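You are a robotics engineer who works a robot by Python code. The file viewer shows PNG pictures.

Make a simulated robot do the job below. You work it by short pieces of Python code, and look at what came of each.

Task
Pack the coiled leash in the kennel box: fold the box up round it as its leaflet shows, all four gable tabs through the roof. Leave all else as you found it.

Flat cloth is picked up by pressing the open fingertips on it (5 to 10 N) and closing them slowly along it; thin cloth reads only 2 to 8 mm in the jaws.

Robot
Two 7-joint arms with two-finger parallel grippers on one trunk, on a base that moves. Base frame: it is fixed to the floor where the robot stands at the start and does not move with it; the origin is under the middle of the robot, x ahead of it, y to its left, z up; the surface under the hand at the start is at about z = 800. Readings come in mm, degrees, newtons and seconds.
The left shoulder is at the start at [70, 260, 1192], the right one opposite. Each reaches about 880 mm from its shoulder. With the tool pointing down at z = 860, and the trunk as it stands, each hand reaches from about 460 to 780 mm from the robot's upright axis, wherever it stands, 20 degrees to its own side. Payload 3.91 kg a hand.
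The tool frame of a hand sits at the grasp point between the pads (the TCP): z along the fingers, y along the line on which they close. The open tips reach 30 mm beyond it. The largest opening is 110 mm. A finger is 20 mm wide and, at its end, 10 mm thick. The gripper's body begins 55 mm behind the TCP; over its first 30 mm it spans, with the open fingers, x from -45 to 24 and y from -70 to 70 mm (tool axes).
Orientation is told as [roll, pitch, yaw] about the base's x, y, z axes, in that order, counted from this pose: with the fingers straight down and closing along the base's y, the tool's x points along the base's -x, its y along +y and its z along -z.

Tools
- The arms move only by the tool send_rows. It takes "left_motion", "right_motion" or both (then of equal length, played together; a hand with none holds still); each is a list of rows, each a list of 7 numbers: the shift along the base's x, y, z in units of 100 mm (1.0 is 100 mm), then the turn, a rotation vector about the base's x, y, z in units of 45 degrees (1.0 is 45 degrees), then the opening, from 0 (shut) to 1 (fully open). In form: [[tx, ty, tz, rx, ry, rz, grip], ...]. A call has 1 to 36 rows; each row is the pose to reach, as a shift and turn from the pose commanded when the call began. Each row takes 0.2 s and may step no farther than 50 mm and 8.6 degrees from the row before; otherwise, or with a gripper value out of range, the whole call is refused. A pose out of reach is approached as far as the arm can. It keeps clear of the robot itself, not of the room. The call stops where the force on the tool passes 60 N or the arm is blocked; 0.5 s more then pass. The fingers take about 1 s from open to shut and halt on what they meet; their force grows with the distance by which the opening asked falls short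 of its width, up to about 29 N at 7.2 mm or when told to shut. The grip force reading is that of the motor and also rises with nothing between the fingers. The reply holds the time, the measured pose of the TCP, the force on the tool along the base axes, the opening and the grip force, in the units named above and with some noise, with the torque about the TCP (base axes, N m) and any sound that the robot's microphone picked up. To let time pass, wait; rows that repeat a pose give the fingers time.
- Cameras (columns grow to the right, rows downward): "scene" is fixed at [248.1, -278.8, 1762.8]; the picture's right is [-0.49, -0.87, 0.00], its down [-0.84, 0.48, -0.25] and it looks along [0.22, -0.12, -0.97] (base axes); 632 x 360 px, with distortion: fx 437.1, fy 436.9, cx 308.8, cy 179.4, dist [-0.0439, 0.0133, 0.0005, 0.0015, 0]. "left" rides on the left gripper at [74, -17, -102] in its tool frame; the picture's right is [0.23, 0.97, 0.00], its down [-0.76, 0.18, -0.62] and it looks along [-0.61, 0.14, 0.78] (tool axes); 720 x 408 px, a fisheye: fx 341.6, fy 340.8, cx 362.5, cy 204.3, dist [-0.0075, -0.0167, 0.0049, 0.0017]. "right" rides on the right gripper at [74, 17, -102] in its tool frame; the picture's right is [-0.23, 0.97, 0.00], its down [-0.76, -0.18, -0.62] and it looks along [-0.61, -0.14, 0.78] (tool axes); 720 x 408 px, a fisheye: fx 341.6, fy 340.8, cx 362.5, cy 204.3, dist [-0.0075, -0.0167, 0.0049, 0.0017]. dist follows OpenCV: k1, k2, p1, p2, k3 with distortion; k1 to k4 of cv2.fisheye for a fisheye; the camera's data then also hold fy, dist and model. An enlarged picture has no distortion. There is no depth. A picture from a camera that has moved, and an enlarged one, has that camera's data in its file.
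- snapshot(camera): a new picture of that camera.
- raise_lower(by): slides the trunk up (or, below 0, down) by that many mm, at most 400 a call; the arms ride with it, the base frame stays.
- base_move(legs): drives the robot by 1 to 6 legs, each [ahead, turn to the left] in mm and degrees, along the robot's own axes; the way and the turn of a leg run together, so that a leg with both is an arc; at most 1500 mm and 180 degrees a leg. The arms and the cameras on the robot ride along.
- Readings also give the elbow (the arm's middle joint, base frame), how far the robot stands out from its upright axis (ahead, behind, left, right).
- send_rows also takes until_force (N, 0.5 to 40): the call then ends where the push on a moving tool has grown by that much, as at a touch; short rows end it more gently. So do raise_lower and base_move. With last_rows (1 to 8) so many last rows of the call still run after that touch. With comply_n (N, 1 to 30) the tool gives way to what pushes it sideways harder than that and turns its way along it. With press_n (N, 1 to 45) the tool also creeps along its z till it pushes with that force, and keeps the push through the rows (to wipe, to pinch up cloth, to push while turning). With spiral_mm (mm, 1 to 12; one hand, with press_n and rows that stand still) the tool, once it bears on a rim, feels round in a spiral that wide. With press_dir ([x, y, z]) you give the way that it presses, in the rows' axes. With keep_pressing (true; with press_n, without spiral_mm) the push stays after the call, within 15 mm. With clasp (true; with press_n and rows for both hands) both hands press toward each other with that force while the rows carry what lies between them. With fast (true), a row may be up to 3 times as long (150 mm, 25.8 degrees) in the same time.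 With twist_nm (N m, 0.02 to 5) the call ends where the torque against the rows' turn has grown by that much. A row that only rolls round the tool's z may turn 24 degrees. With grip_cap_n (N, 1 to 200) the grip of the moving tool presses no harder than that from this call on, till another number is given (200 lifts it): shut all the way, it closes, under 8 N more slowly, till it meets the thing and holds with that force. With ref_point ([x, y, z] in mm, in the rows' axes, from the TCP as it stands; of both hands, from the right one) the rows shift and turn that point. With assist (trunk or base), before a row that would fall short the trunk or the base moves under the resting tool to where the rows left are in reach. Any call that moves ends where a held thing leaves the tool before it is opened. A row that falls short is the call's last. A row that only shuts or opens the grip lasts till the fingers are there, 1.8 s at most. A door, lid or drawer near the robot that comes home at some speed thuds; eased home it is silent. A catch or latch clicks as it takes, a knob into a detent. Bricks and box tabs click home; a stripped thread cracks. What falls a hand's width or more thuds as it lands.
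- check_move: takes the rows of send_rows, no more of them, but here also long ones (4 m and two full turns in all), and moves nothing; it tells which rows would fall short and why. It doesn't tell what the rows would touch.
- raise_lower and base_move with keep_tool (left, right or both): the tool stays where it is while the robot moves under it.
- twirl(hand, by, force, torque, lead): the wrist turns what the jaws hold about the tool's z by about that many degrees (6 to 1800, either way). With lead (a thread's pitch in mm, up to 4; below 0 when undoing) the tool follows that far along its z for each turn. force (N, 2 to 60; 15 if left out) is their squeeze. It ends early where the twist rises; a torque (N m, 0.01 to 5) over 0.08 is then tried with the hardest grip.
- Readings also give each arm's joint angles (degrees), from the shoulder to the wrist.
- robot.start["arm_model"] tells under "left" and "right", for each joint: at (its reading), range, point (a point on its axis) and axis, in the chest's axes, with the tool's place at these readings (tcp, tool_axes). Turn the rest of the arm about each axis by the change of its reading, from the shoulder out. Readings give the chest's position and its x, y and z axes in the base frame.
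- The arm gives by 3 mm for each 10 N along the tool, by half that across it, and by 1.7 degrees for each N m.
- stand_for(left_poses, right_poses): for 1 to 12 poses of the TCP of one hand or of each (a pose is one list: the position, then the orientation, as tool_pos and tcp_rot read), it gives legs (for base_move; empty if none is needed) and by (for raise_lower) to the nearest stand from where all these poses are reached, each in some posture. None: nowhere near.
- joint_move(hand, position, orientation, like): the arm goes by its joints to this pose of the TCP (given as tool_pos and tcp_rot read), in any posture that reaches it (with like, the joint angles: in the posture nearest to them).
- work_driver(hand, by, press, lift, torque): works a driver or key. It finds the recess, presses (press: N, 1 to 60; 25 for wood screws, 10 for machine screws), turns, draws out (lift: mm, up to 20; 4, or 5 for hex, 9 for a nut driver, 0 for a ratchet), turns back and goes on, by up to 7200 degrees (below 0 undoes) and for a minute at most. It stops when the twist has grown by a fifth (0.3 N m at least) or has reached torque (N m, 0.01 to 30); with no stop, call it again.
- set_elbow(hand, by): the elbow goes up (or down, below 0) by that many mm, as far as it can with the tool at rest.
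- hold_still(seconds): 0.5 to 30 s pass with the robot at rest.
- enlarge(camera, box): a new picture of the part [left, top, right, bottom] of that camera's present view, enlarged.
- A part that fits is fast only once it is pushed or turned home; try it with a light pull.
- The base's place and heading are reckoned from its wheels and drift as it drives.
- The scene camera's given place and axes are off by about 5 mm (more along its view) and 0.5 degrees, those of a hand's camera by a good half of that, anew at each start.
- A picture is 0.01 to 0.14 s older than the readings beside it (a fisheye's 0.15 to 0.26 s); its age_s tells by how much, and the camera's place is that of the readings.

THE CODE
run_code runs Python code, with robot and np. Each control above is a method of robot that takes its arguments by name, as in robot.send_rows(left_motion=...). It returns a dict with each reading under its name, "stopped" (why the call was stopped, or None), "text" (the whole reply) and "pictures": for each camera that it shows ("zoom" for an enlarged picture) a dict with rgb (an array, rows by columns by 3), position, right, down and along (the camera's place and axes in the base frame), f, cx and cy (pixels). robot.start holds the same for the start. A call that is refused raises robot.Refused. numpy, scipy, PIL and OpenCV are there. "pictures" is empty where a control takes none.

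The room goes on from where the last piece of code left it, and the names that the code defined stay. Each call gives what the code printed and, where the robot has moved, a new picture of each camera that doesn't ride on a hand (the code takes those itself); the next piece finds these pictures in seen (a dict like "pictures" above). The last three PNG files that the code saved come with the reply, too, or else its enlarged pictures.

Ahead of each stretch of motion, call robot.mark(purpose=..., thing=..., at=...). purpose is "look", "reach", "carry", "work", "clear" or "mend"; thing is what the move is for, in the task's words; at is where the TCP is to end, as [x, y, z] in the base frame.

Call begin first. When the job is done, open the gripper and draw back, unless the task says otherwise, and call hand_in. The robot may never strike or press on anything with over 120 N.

Request:
begin()

```text
The code runs in /workdir/runs/start0.
clock: 0.0
left_tool_pos: [384.1, -50.3, 1021.3]
left_tcp_rot: [0.1, 0.1, 0.0]
left_ft_force: [0.3, -0.2, 0.0]
left_torque: [-0.01, -0.01, -0.02]
left_gripper_width: 110.4
left_gripper_force: 0.1
left_joint angles: [132.8, -12.4, -119.6, 110.7, -39.3, 26.6, -146.0]
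left_elbow: [349.0, 154.2, 1426.4]
right_tool_pos: [352.6, -501.3, 946.4]
right_tcp_rot: [-0.1, 0.1, 0.0]
right_ft_force: [-0.5, 0.7, -0.6]
right_torque: [0.0, 0.01, -0.02]
right_gripper_width: 110.0
right_gripper_force: 0.2
right_joint angles: [-26.1, 116.7, 5.0, 124.5, -57.5, 7.1, 134.0]
right_elbow: [174.3, -596.7, 1330.8]
trunk travel left (down, up): [-702.0, 238.0]
robot x, y, heading: [-0.1, 1.7, 0.1]
stands out: [437.0, 284.0, 328.0, 680.0]
chest position: [0.8, -0.2, 1192.3]
chest axes: [[1.0, 0.0, -0.0001], [0.0, 1.0, 0.0003], [0.0001, -0.0003, 1.0]]
at 0 s; pictures: scene
```

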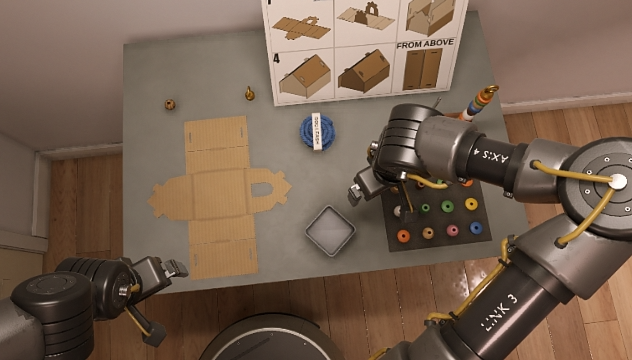

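```python
from PIL import Image
import cv2
print(robot.start.keys())
print(robot.start['arm_model'])
def save(p,name):
    Image.fromarray(p['rgb']).save(name)
r=robot.enlarge(camera='scene',box=[255,0,475,115]); print(r['text']); save(r['pictures']['zoom'],'a.png')
r=robot.enlarge(camera='scene',box=[130,105,310,290]); print(r['text']); save(r['pictures']['zoom'],'b.png'); zb=r['pictures']['zoom']
print({k:v for k,v in zb.items() if k!='rgb'}, zb['rgb'].shape)
```

```text
dict_keys(['stopped', 'text', 'clock', 'left_tool_pos', 'left_tcp_rot', 'left_ft_force', 'left_torque', 'left_gripper_width', 'left_gripper_force', 'left_joint angles', 'left_elbow', 'right_tool_pos', 'right_tcp_rot', 'right_ft_force', 'right_torque', 'right_gripper_width', 'right_gripper_force', 'right_joint angles', 'right_elbow', 'trunk travel left (down, up)', 'robot x, y, heading', 'stands out', 'chest position', 'chest axes', 'pictures', 'arm_model'])
{'left': {'at': [132.79, -12.37, -119.59, 110.66, -39.29, 26.63, -145.96], 'range': [[-66.0, 170.0], [-23.0, 147.0], [-147.0, 147.0], [2.0, 144.0], [-84.0, 84.0], [-115.0, 115.0], [-172.0, 172.0]], 'point': [[69.8, 188.1, 0.0], [69.8, 260.5, 0.0], [151.2, 236.2, 75.4], [347.2, 153.1, 236.0], [354.7, -29.3, 89.5], [383.5, -48.8, 20.2], [383.5, -48.8, -34.8]], 'axis': [[0.0, -1.0, 0.0003], [-0.6795, 0.0002, 0.7337], [-0.7167, 0.2141, -0.6638], [0.6685, 0.4822, -0.5663], [-0.7407, 0.5, -0.4487], [0.5596, 0.8288, -0.0003], [-0.0002, 0.0006, 1.0]], 'slides': [False, False, False, False, False, False, False], 'tcp': [383.5, -48.9, -169.8], 'tool_axes': [[-1.0, -0.0001, -0.0002], [-0.0001, 1.0, -0.0006], [0.0002, -0.0006, -1.0]]}, 'right': {'at': [-26.14, 116.74, 5.01, 124.53, -57.52, 7.1, 134.03], 'range': [[-66.0, 170.0], [-23.0, 147.0], [-147.0, 147.0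], [2.0, 144.0], [-84.0, 84.0], [-115.0, 115.0], [-172.0, 172.0]], 'point': [[69.8, -187.5, 0.1], [69.8, -259.8, 0.2], [92.3, -361.2, 46.0], [173.6, -596.5, 141.7], [346.5, -493.7, 21.9], [353.2, -500.6, -55.1], [353.2, -500.6, -110.1]], 'axis': [[0.0, -1.0, 0.0003], [-0.8978, 0.0001, 0.4404], [0.1982, -0.8929, 0.4042], [0.3134, 0.4485, 0.837], [0.6896, -0.7135, 0.124], [0.719, 0.695, -0.0001], [0.0002, -0.0004, -1.0]], 'slides': [False, False, False, False, False, False, False], 'tcp': [353.2, -500.7, -245.1], 'tool_axes': [[-1.0, 0.0001, -0.0002], [0.0001, 1.0, -0.0004], [0.0002, -0.0004, -1.0]]}}
2.84 times; it has an f, cx and cy of its own
1.91 times; it has an f, cx and cy of its own
{'position': array([ 248.1, -278.8, 1762.8]), 'right': array([-0.4939, -0.8695,  0.    ]), 'down': array([-0.8423,  0.4784, -0.2484]), 'along': array([ 0.216 , -0.1227, -0.9687]), 'f': 835.8, 'cx': 487.6, 'cy': 143.6, 'age_s': 0.026} (357, 632, 3)
at 0 s; pictures: a.png, b.png
```

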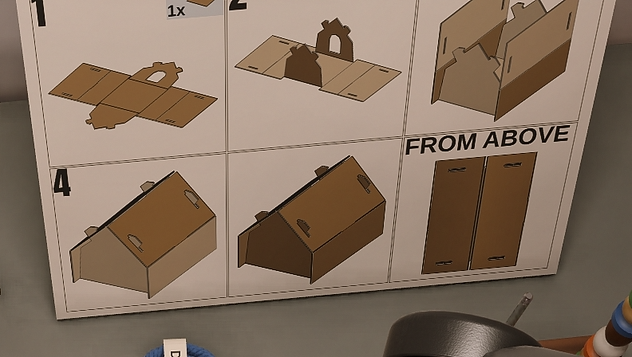

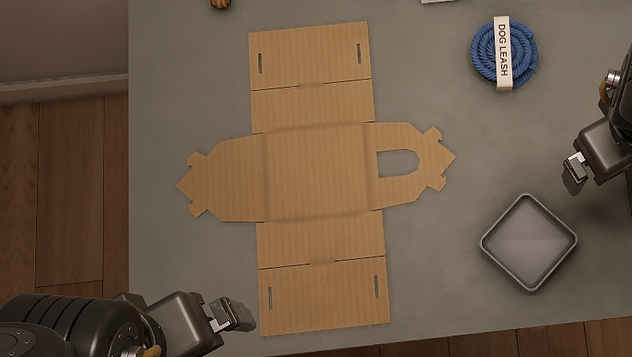

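```python
r=robot.snapshot(camera='left'); save(r['pictures']['left'],'a.png'); pl=r['pictures']['left']
r=robot.snapshot(camera='right'); save(r['pictures']['right'],'b.png'); pr=r['pictures']['right']
print({k:v for k,v in pl.items() if k!='rgb'})
print({k:v for k,v in pr.items() if k!='rgb'})
r=robot.snapshot(camera='scene'); ps=r['pictures']['scene']
print({k:v for k,v in ps.items() if k!='rgb'})
Image.fromarray(ps['rgb']).resize((1264,720),Image.LANCZOS).save('c.png')
```

```text
{'position': array([ 310.2,  -66.2, 1125.3]), 'right': array([-0.2278,  0.9737, -0.0017]), 'down': array([0.7606, 0.179 , 0.624 ]), 'along': array([ 0.6079,  0.1409, -0.7814]), 'f': 341.6, 'cx': 362.5, 'cy': 204.3, 'fy': 340.8, 'dist': array([-0.0075, -0.0167,  0.0049,  0.0017]), 'model': 'fisheye', 'age_s': 0.238}
{'position': array([ 279. , -483.8, 1049.3]), 'right': array([2.273e-01, 9.738e-01, 9.000e-04]), 'down': array([ 0.7619, -0.1783,  0.6228]), 'along': array([ 0.6066, -0.1408, -0.7825]), 'f': 341.6, 'cx': 362.5, 'cy': 204.3, 'fy': 340.8, 'dist': array([-0.0075, -0.0167,  0.0049,  0.0017]), 'model': 'fisheye', 'age_s': 0.202}
{'position': array([ 248.1, -278.8, 1762.8]), 'right': array([-0.4939, -0.8695,  0.    ]), 'down': array([-0.8423,  0.4784, -0.2484]), 'along': array([ 0.216 , -0.1227, -0.9687]), 'f': 437.1, 'cx': 308.8, 'cy': 179.4, 'fy': 436.9, 'dist': array([-0.0439,  0.0133,  0.0005,  0.0015,  0.    ]), 'model': 'radial', 'age_s': 0.026}
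at 0 s; pictures: a.png, b.png, c.png
```

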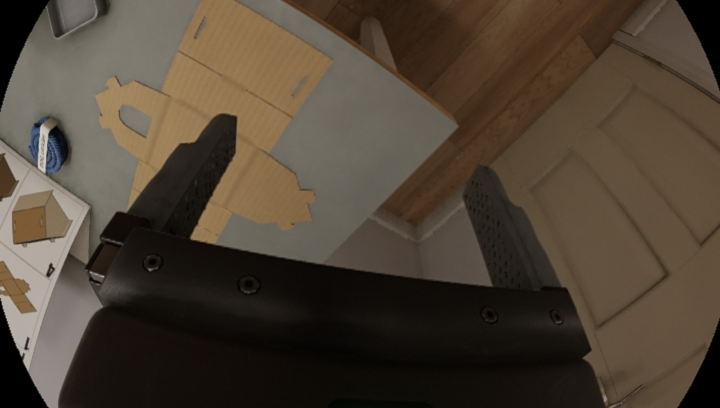

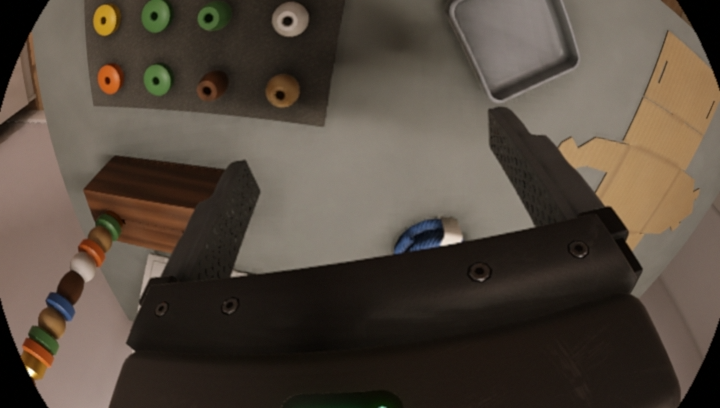

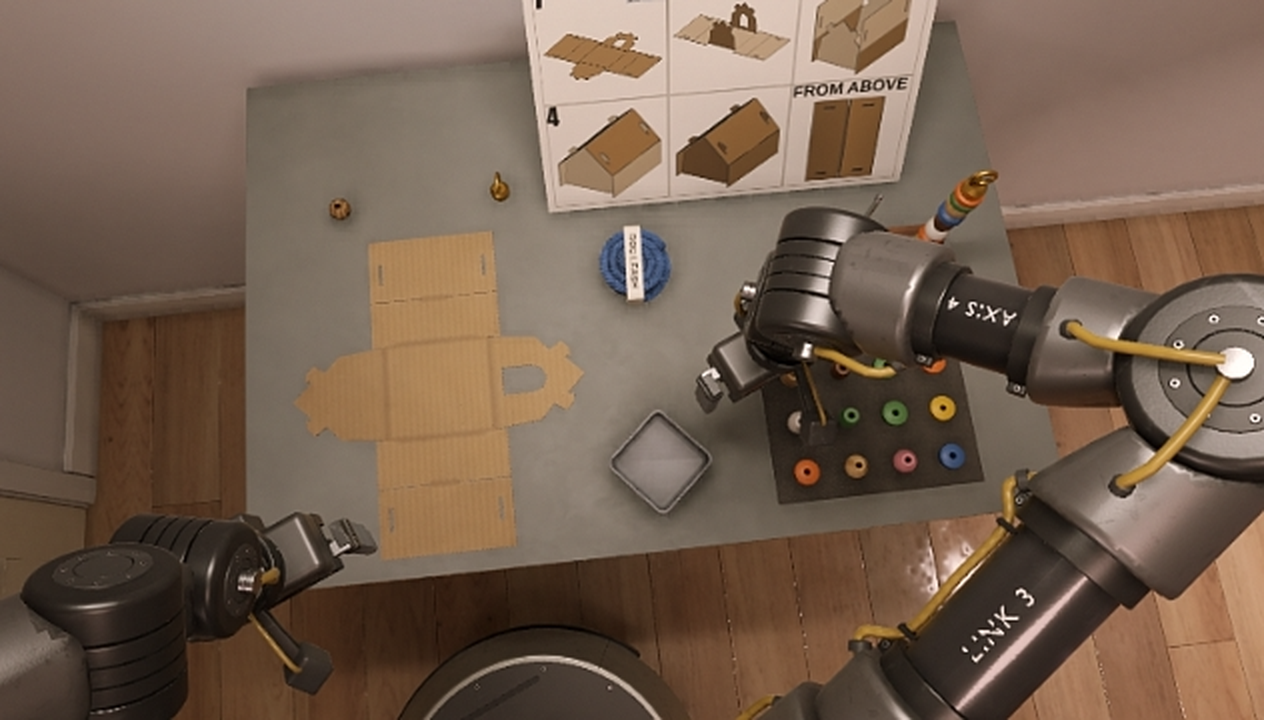

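```python
def ray(p,u,v):
    m=p.get('model')
    K=np.array([[p['f'],0,p['cx']],[0,p.get('fy',p['f']),p['cy']],[0,0,1.]])
    pt=np.array([[[u,v]]],float)
    if m=='fisheye': x,y=cv2.fisheye.undistortPoints(pt,K,np.array(p['dist'],float))[0,0]
    elif m=='radial': x,y=cv2.undistortPoints(pt,K,np.array(p['dist'],float))[0,0]
    else: x,y=(u-K[0,2])/K[0,0],(v-K[1,2])/K[1,1]
    d=np.array(p['along'])+x*np.array(p['right'])+y*np.array(p['down'])
    return np.array(p['position'],float),d/np.linalg.norm(d)
def onz(p,u,v,z=800):
    o,d=ray(p,u,v); return o+d*(z-o[2])/d[2]
def proj(p,P):
    P=np.atleast_2d(np.array(P,float))-np.array(p['position'])
    c=np.stack([P@np.array(p['right']),P@np.array(p['down']),P@np.array(p['along'])],1)
    m=p.get('model')
    K=np.array([[p['f'],0,p['cx']],[0,p.get('fy',p['f']),p['cy']],[0,0,1.]])
    if m=='fisheye':
        rr=np.hypot(c[:,0],c[:,1]); th=np.arctan2(rr,c[:,2]); k=p['dist']
        td=th*(1+k[0]*th**2+k[1]*th**4+k[2]*th**6+k[3]*th**8)
        s=td/np.maximum(rr,1e-9)
        return np.stack([K[0,0]*c[:,0]*s+K[0,2],K[1,1]*c[:,1]*s+K[1,2]],1)
    if m=='radial':
        return cv2.projectPoints(c.reshape(-1,1,3),np.zeros(3),np.zeros(3),K,np.array(p['dist'],float))[0].reshape(-1,2)
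    return np.stack([K[0,0]*c[:,0]/c[:,2]+K[0,2],K[1,1]*c[:,1]/c[:,2]+K[1,2]],1)
def tri(obs):
    A=np.zeros((3,3));b=np.zeros(3)
    for p,u,v in obs:
        o,d=ray(p,u,v);M=np.eye(3)-np.outer(d,d);A+=M;b+=M@o
    X=np.linalg.solve(A,b)
    return X,[np.linalg.norm(np.cross(X-ray(p,u,v)[0],ray(p,u,v)[1])) for p,u,v in obs]
np.set_printoptions(precision=1,suppress=True)
def zoom(cam,box,name,s=2):
    r=robot.enlarge(camera=cam,box=box); z=r['pictures']['zoom']
    im=Image.fromarray(z['rgb']); im.resize((im.width*s,im.height*s),Image.LANCZOS).save(name); return z
z1=zoom('scene',[140,160,250,225],'a.png')
z2=zoom('scene',[195,160,300,220],'b.png')
z3=zoom('scene',[165,110,275,175],'c.png')
for uv in [(248,32),(366,21),(390,322),(261,336),(265,133),(365,124),(372,211),(270,220),(176,186),(457,156),(504,53)]:
    print(uv,onz(zb,*uv))
```

```text
(248, 32) [ 731.9 -214.3  800. ]
(366, 21) [ 673.  -347.3  800. ]
(390, 322) [ 336.6 -202.5  800. ]
(261, 336) [394.5 -69.4 800. ]
(265, 133) [ 605.3 -176.3  800. ]
(365, 124) [ 556.3 -285.2  800. ]
(372, 211) [ 458.8 -243.6  800. ]
(270, 220) [ 508.  -135.6  800. ]
(176, 186) [598.8 -57.3 800. ]
(457, 156) [ 467.5 -361.7  800. ]
(504, 53) [ 552.4 -474.7  800. ]
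at 0 s; pictures: a.png, b.png, c.png
```

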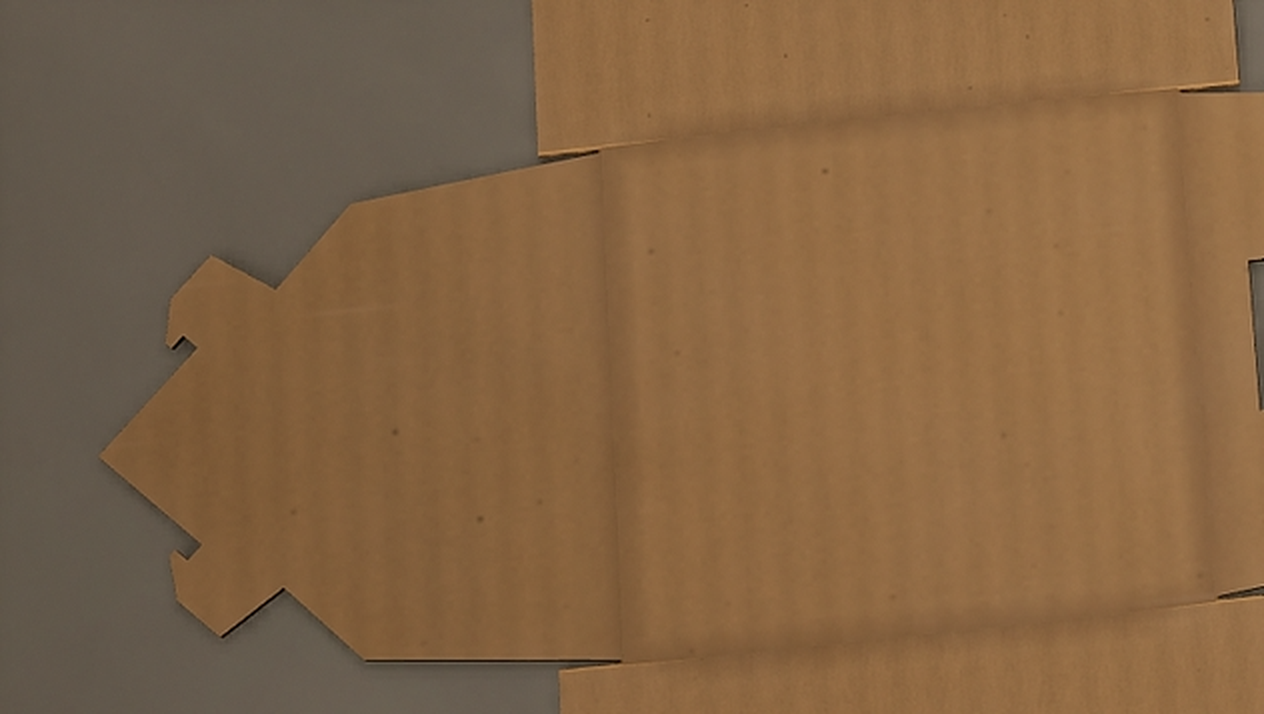

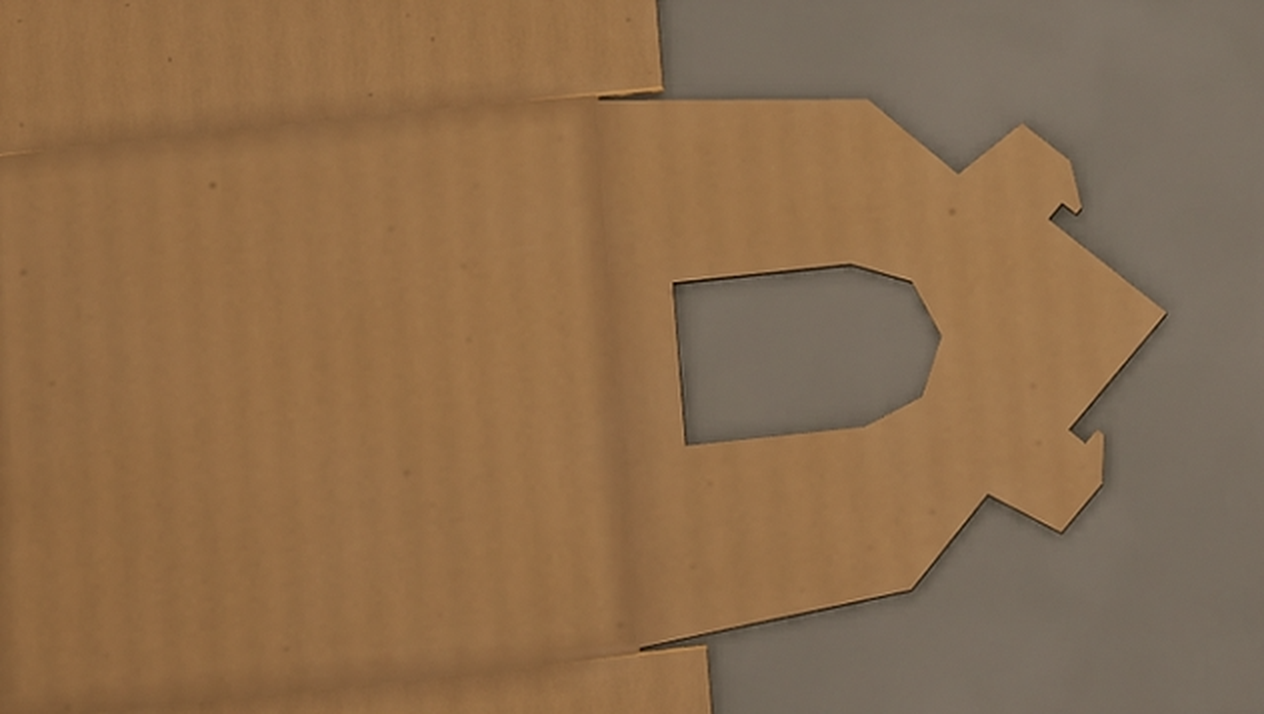

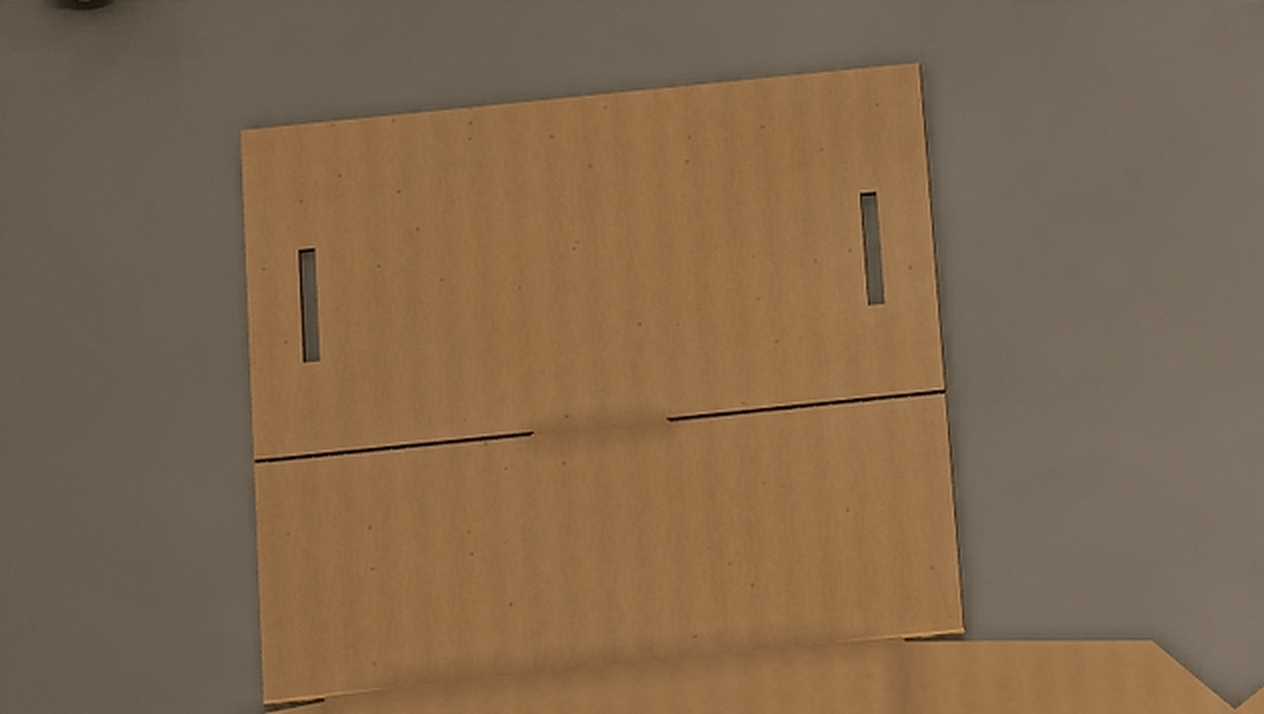

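```python
zoom('scene',[260,0,370,55],'a.png')
zoom('scene',[355,0,470,55],'b.png')
zoom('scene',[270,40,400,108],'c.png')
```

```text
at 0 s; pictures: a.png, b.png, c.png
```

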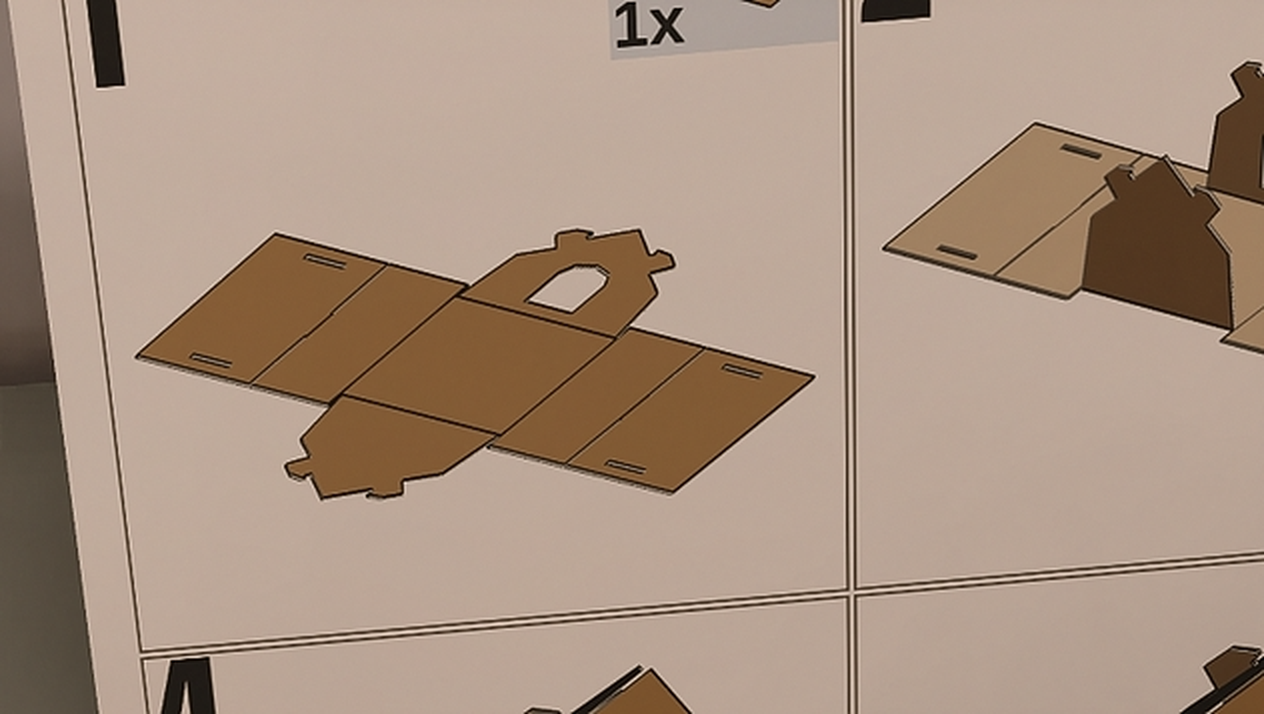

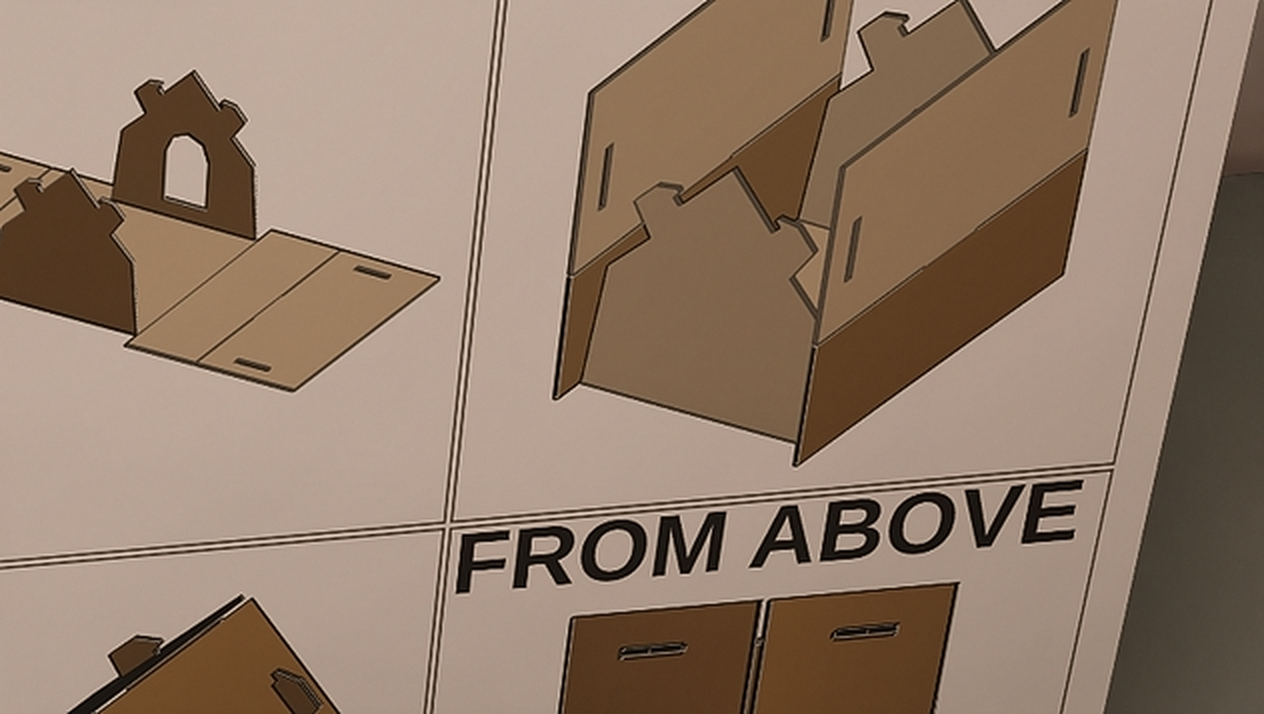

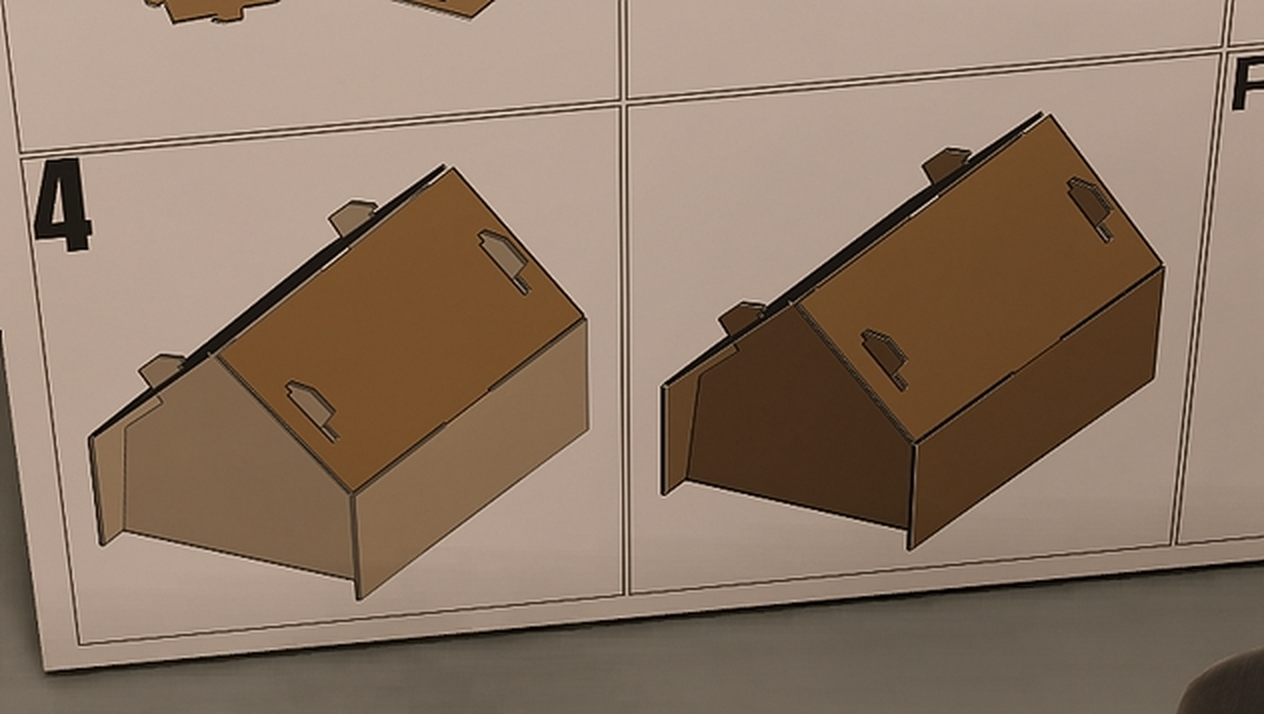

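```python
zl1=zoom('left',[215,140,345,240],'a.png')
zl2=zoom('left',[80,60,200,160],'b.png')
zl3=zoom('left',[170,0,350,120],'c.png')
```

```text
at 0 s; pictures: a.png, b.png, c.png
```

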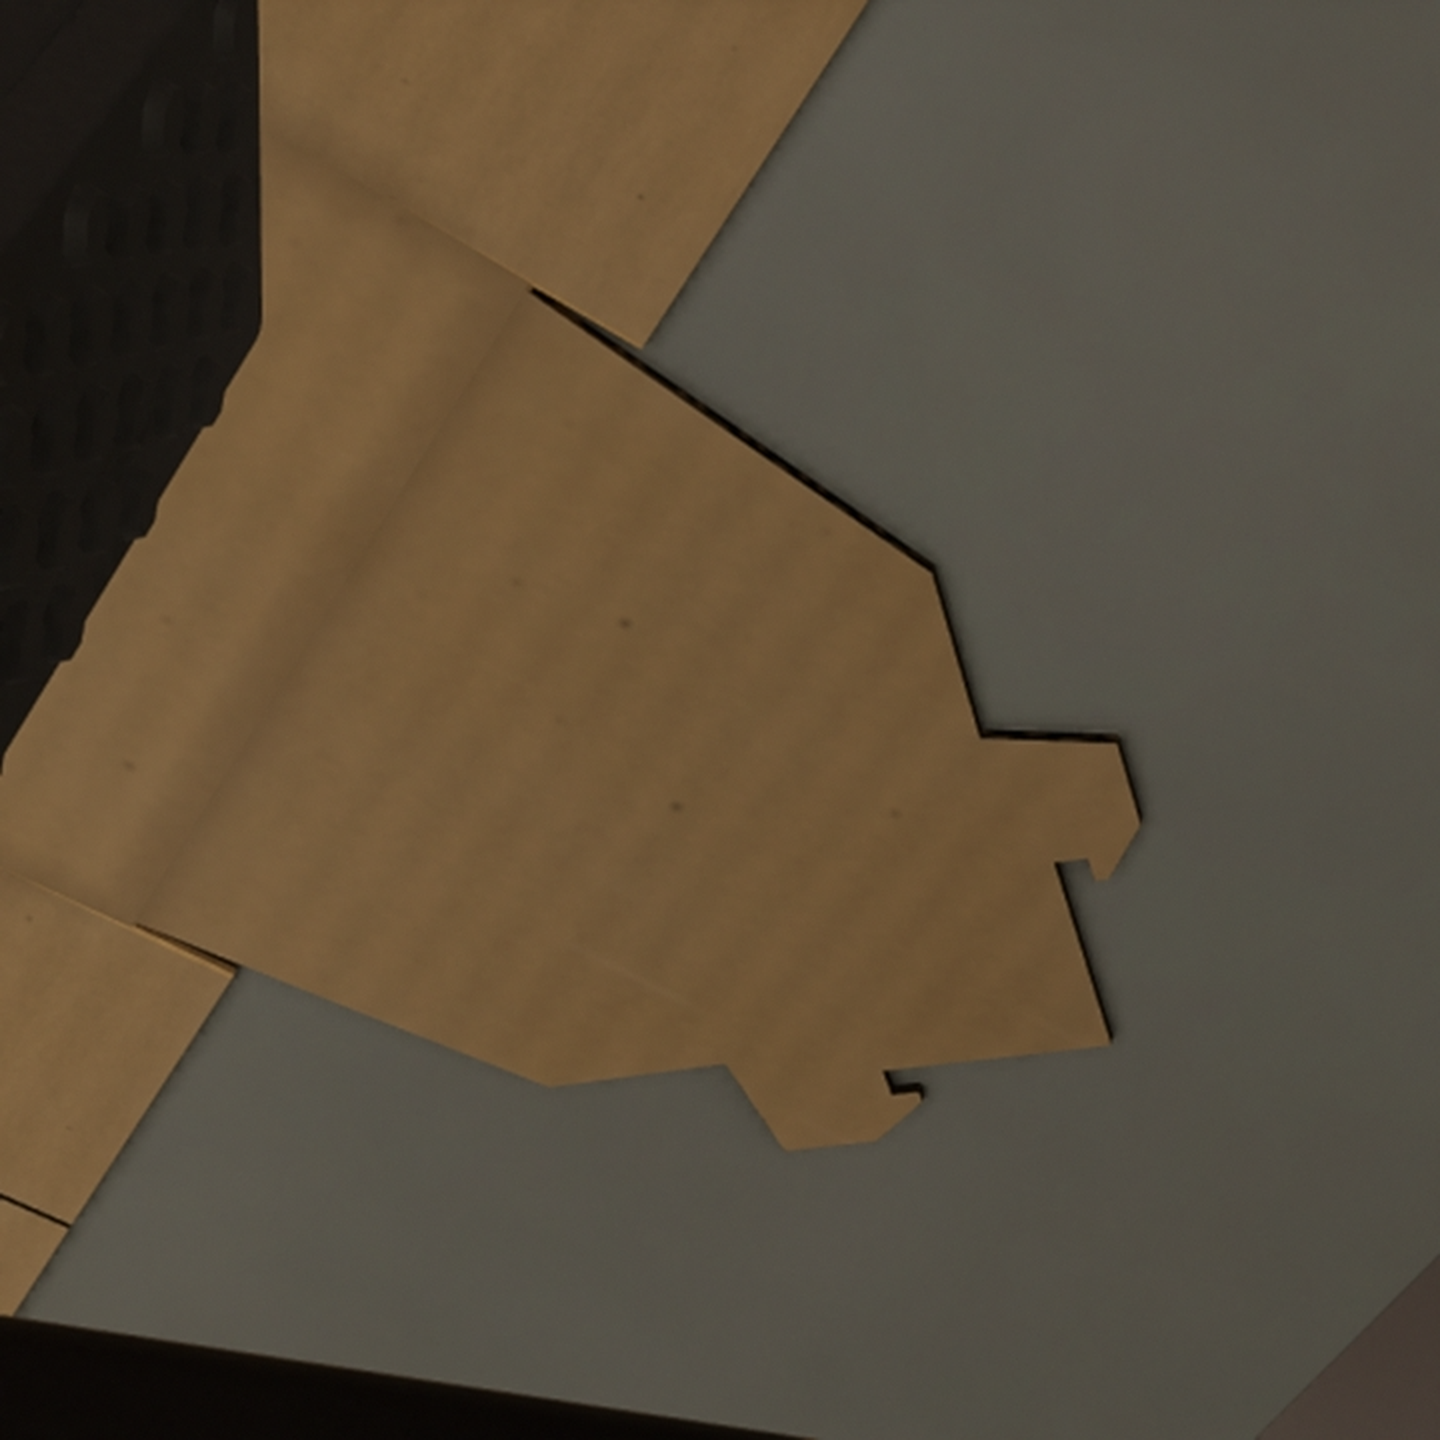

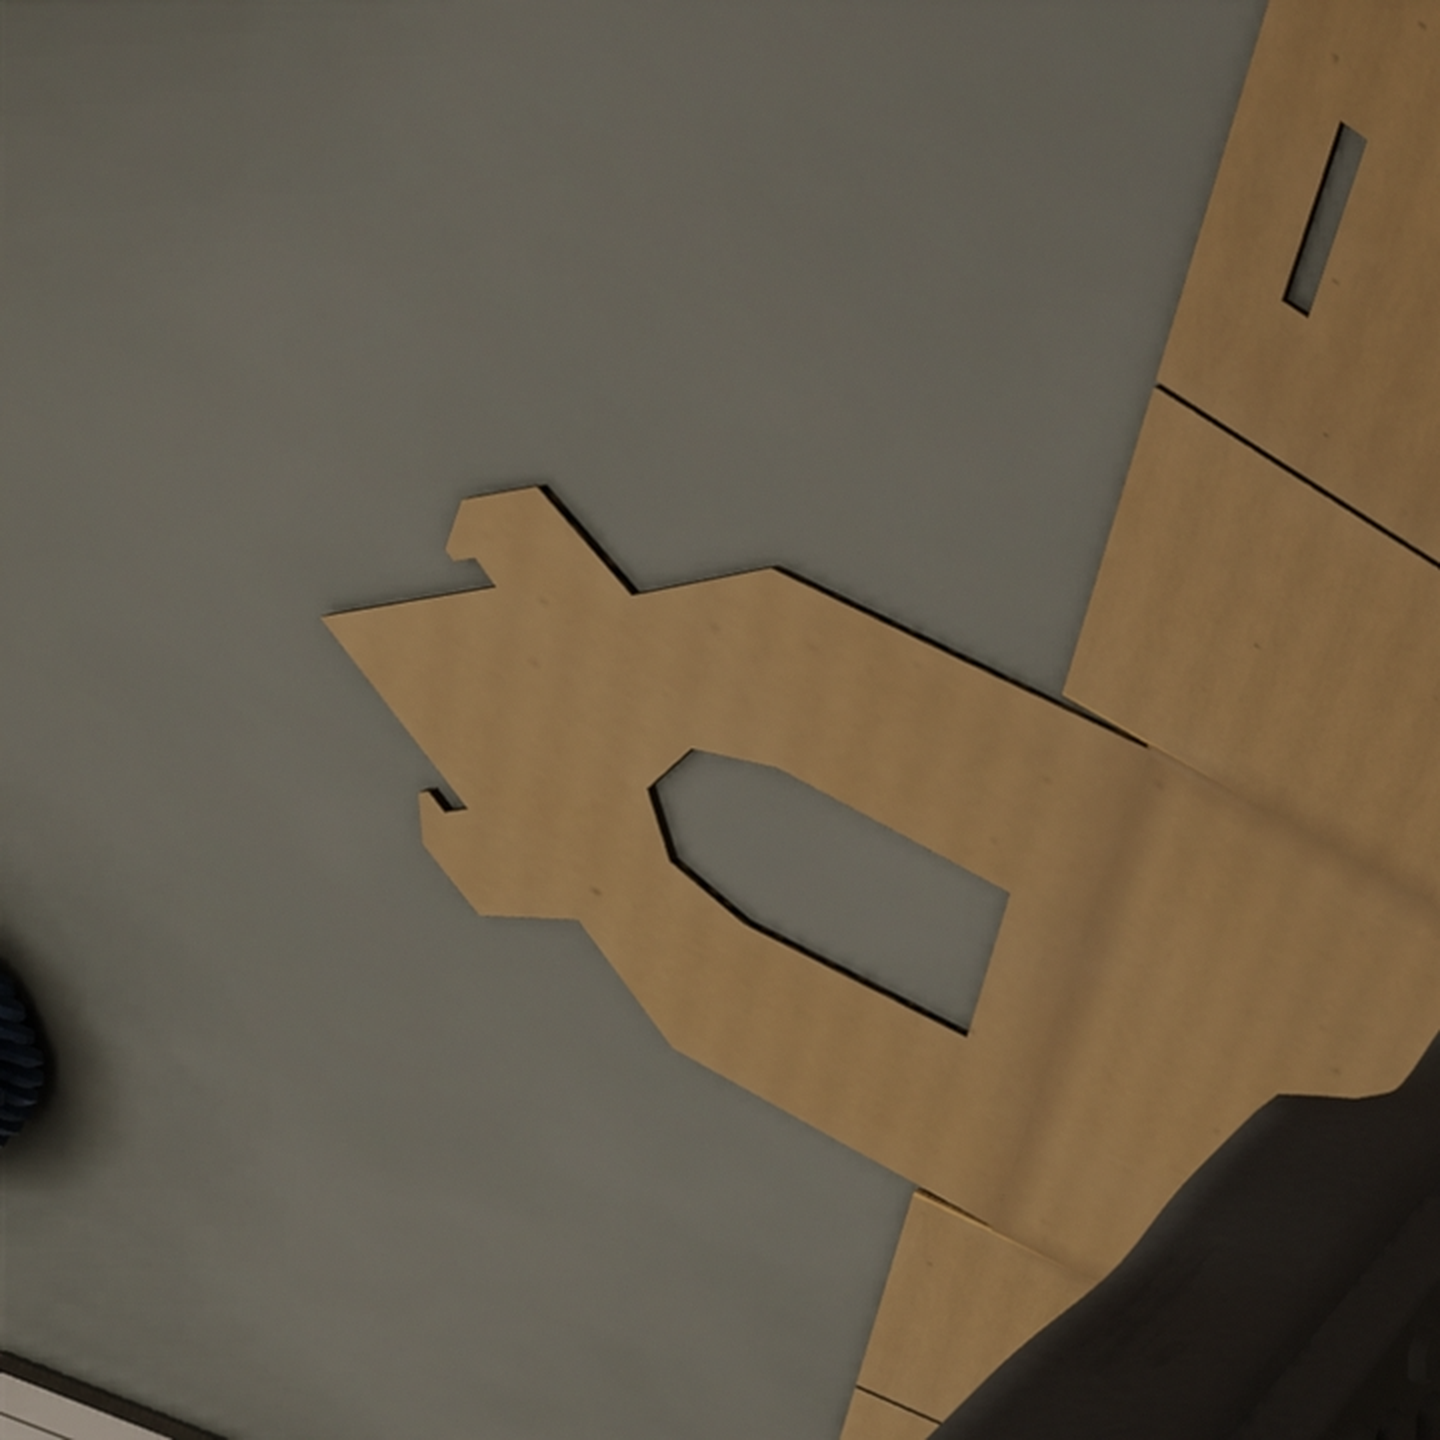

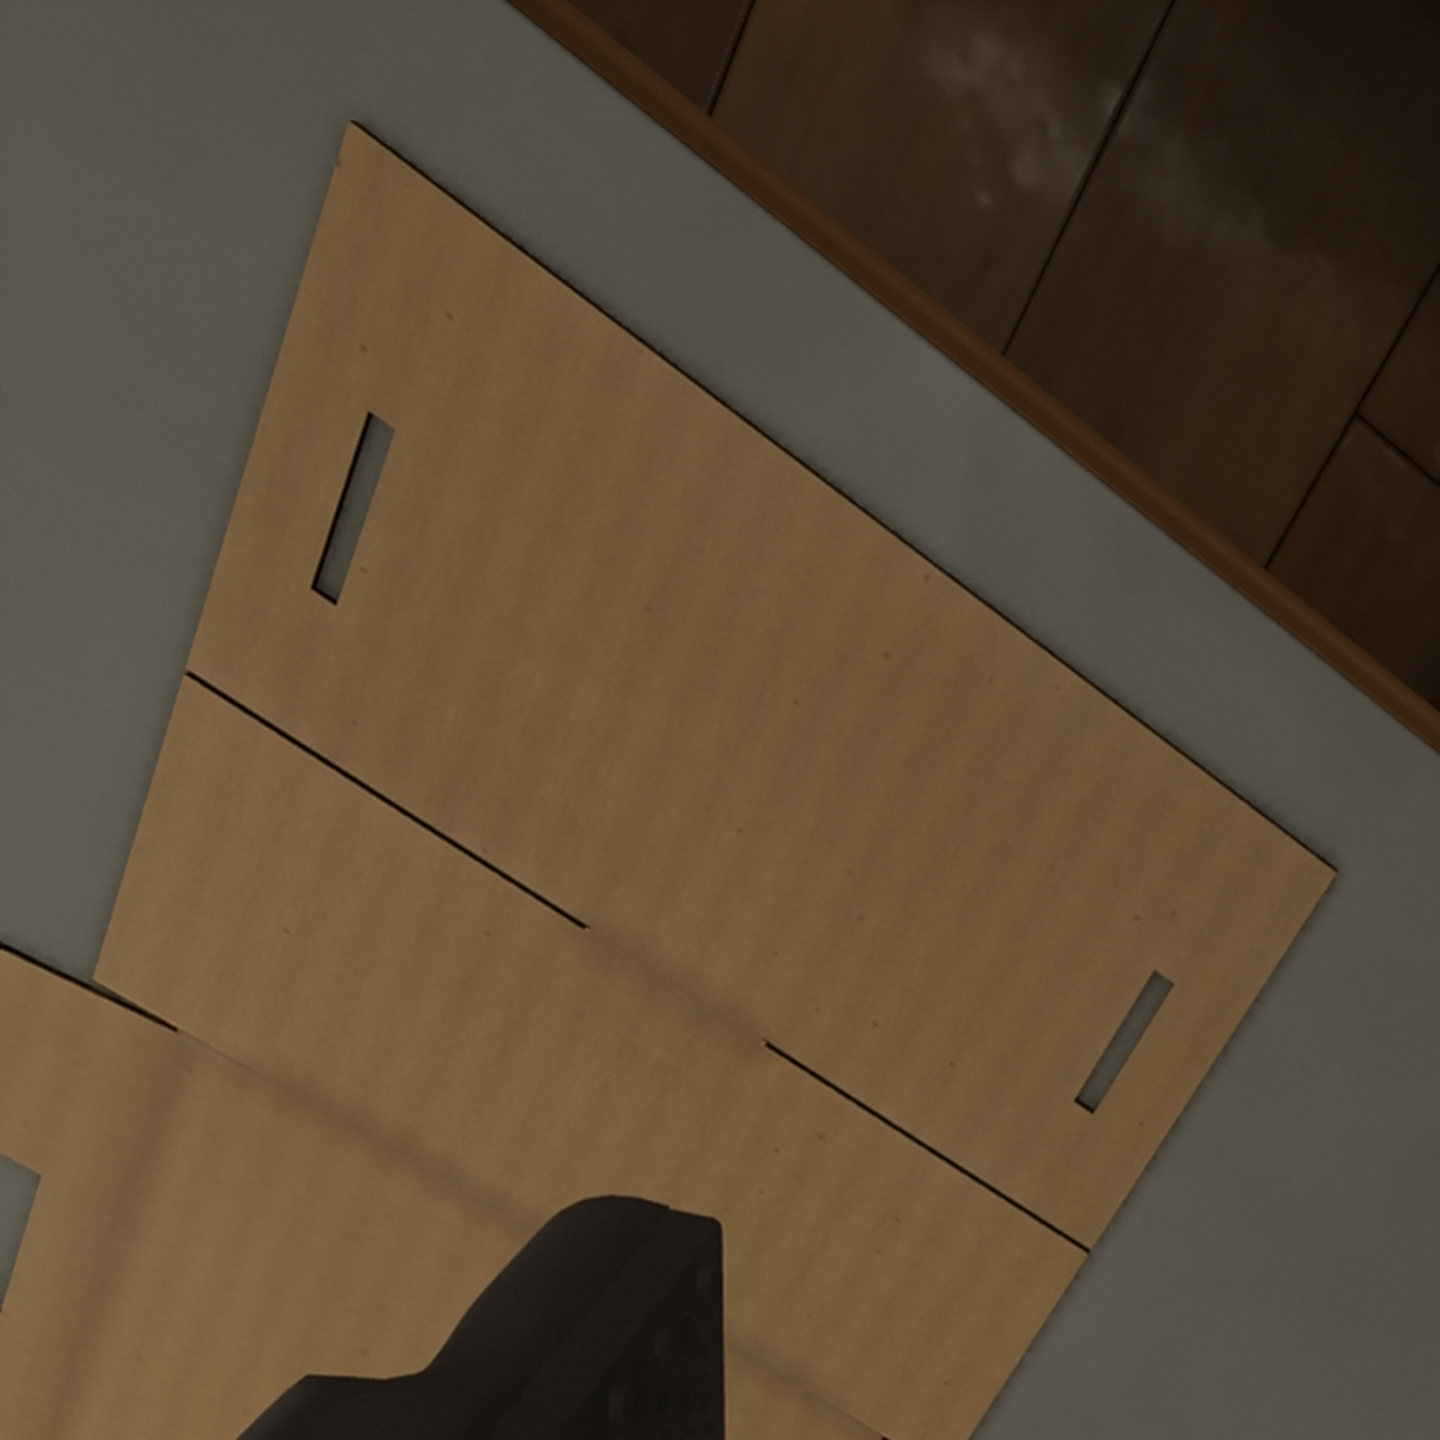

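```python
zl4=zoom('left',[0,170,130,400],'a.png')
zl5=zoom('left',[10,105,100,185],'b.png')
zr1=zoom('right',[540,20,720,260],'c.png')
```

```text
at 0 s; pictures: a.png, b.png, c.png
```

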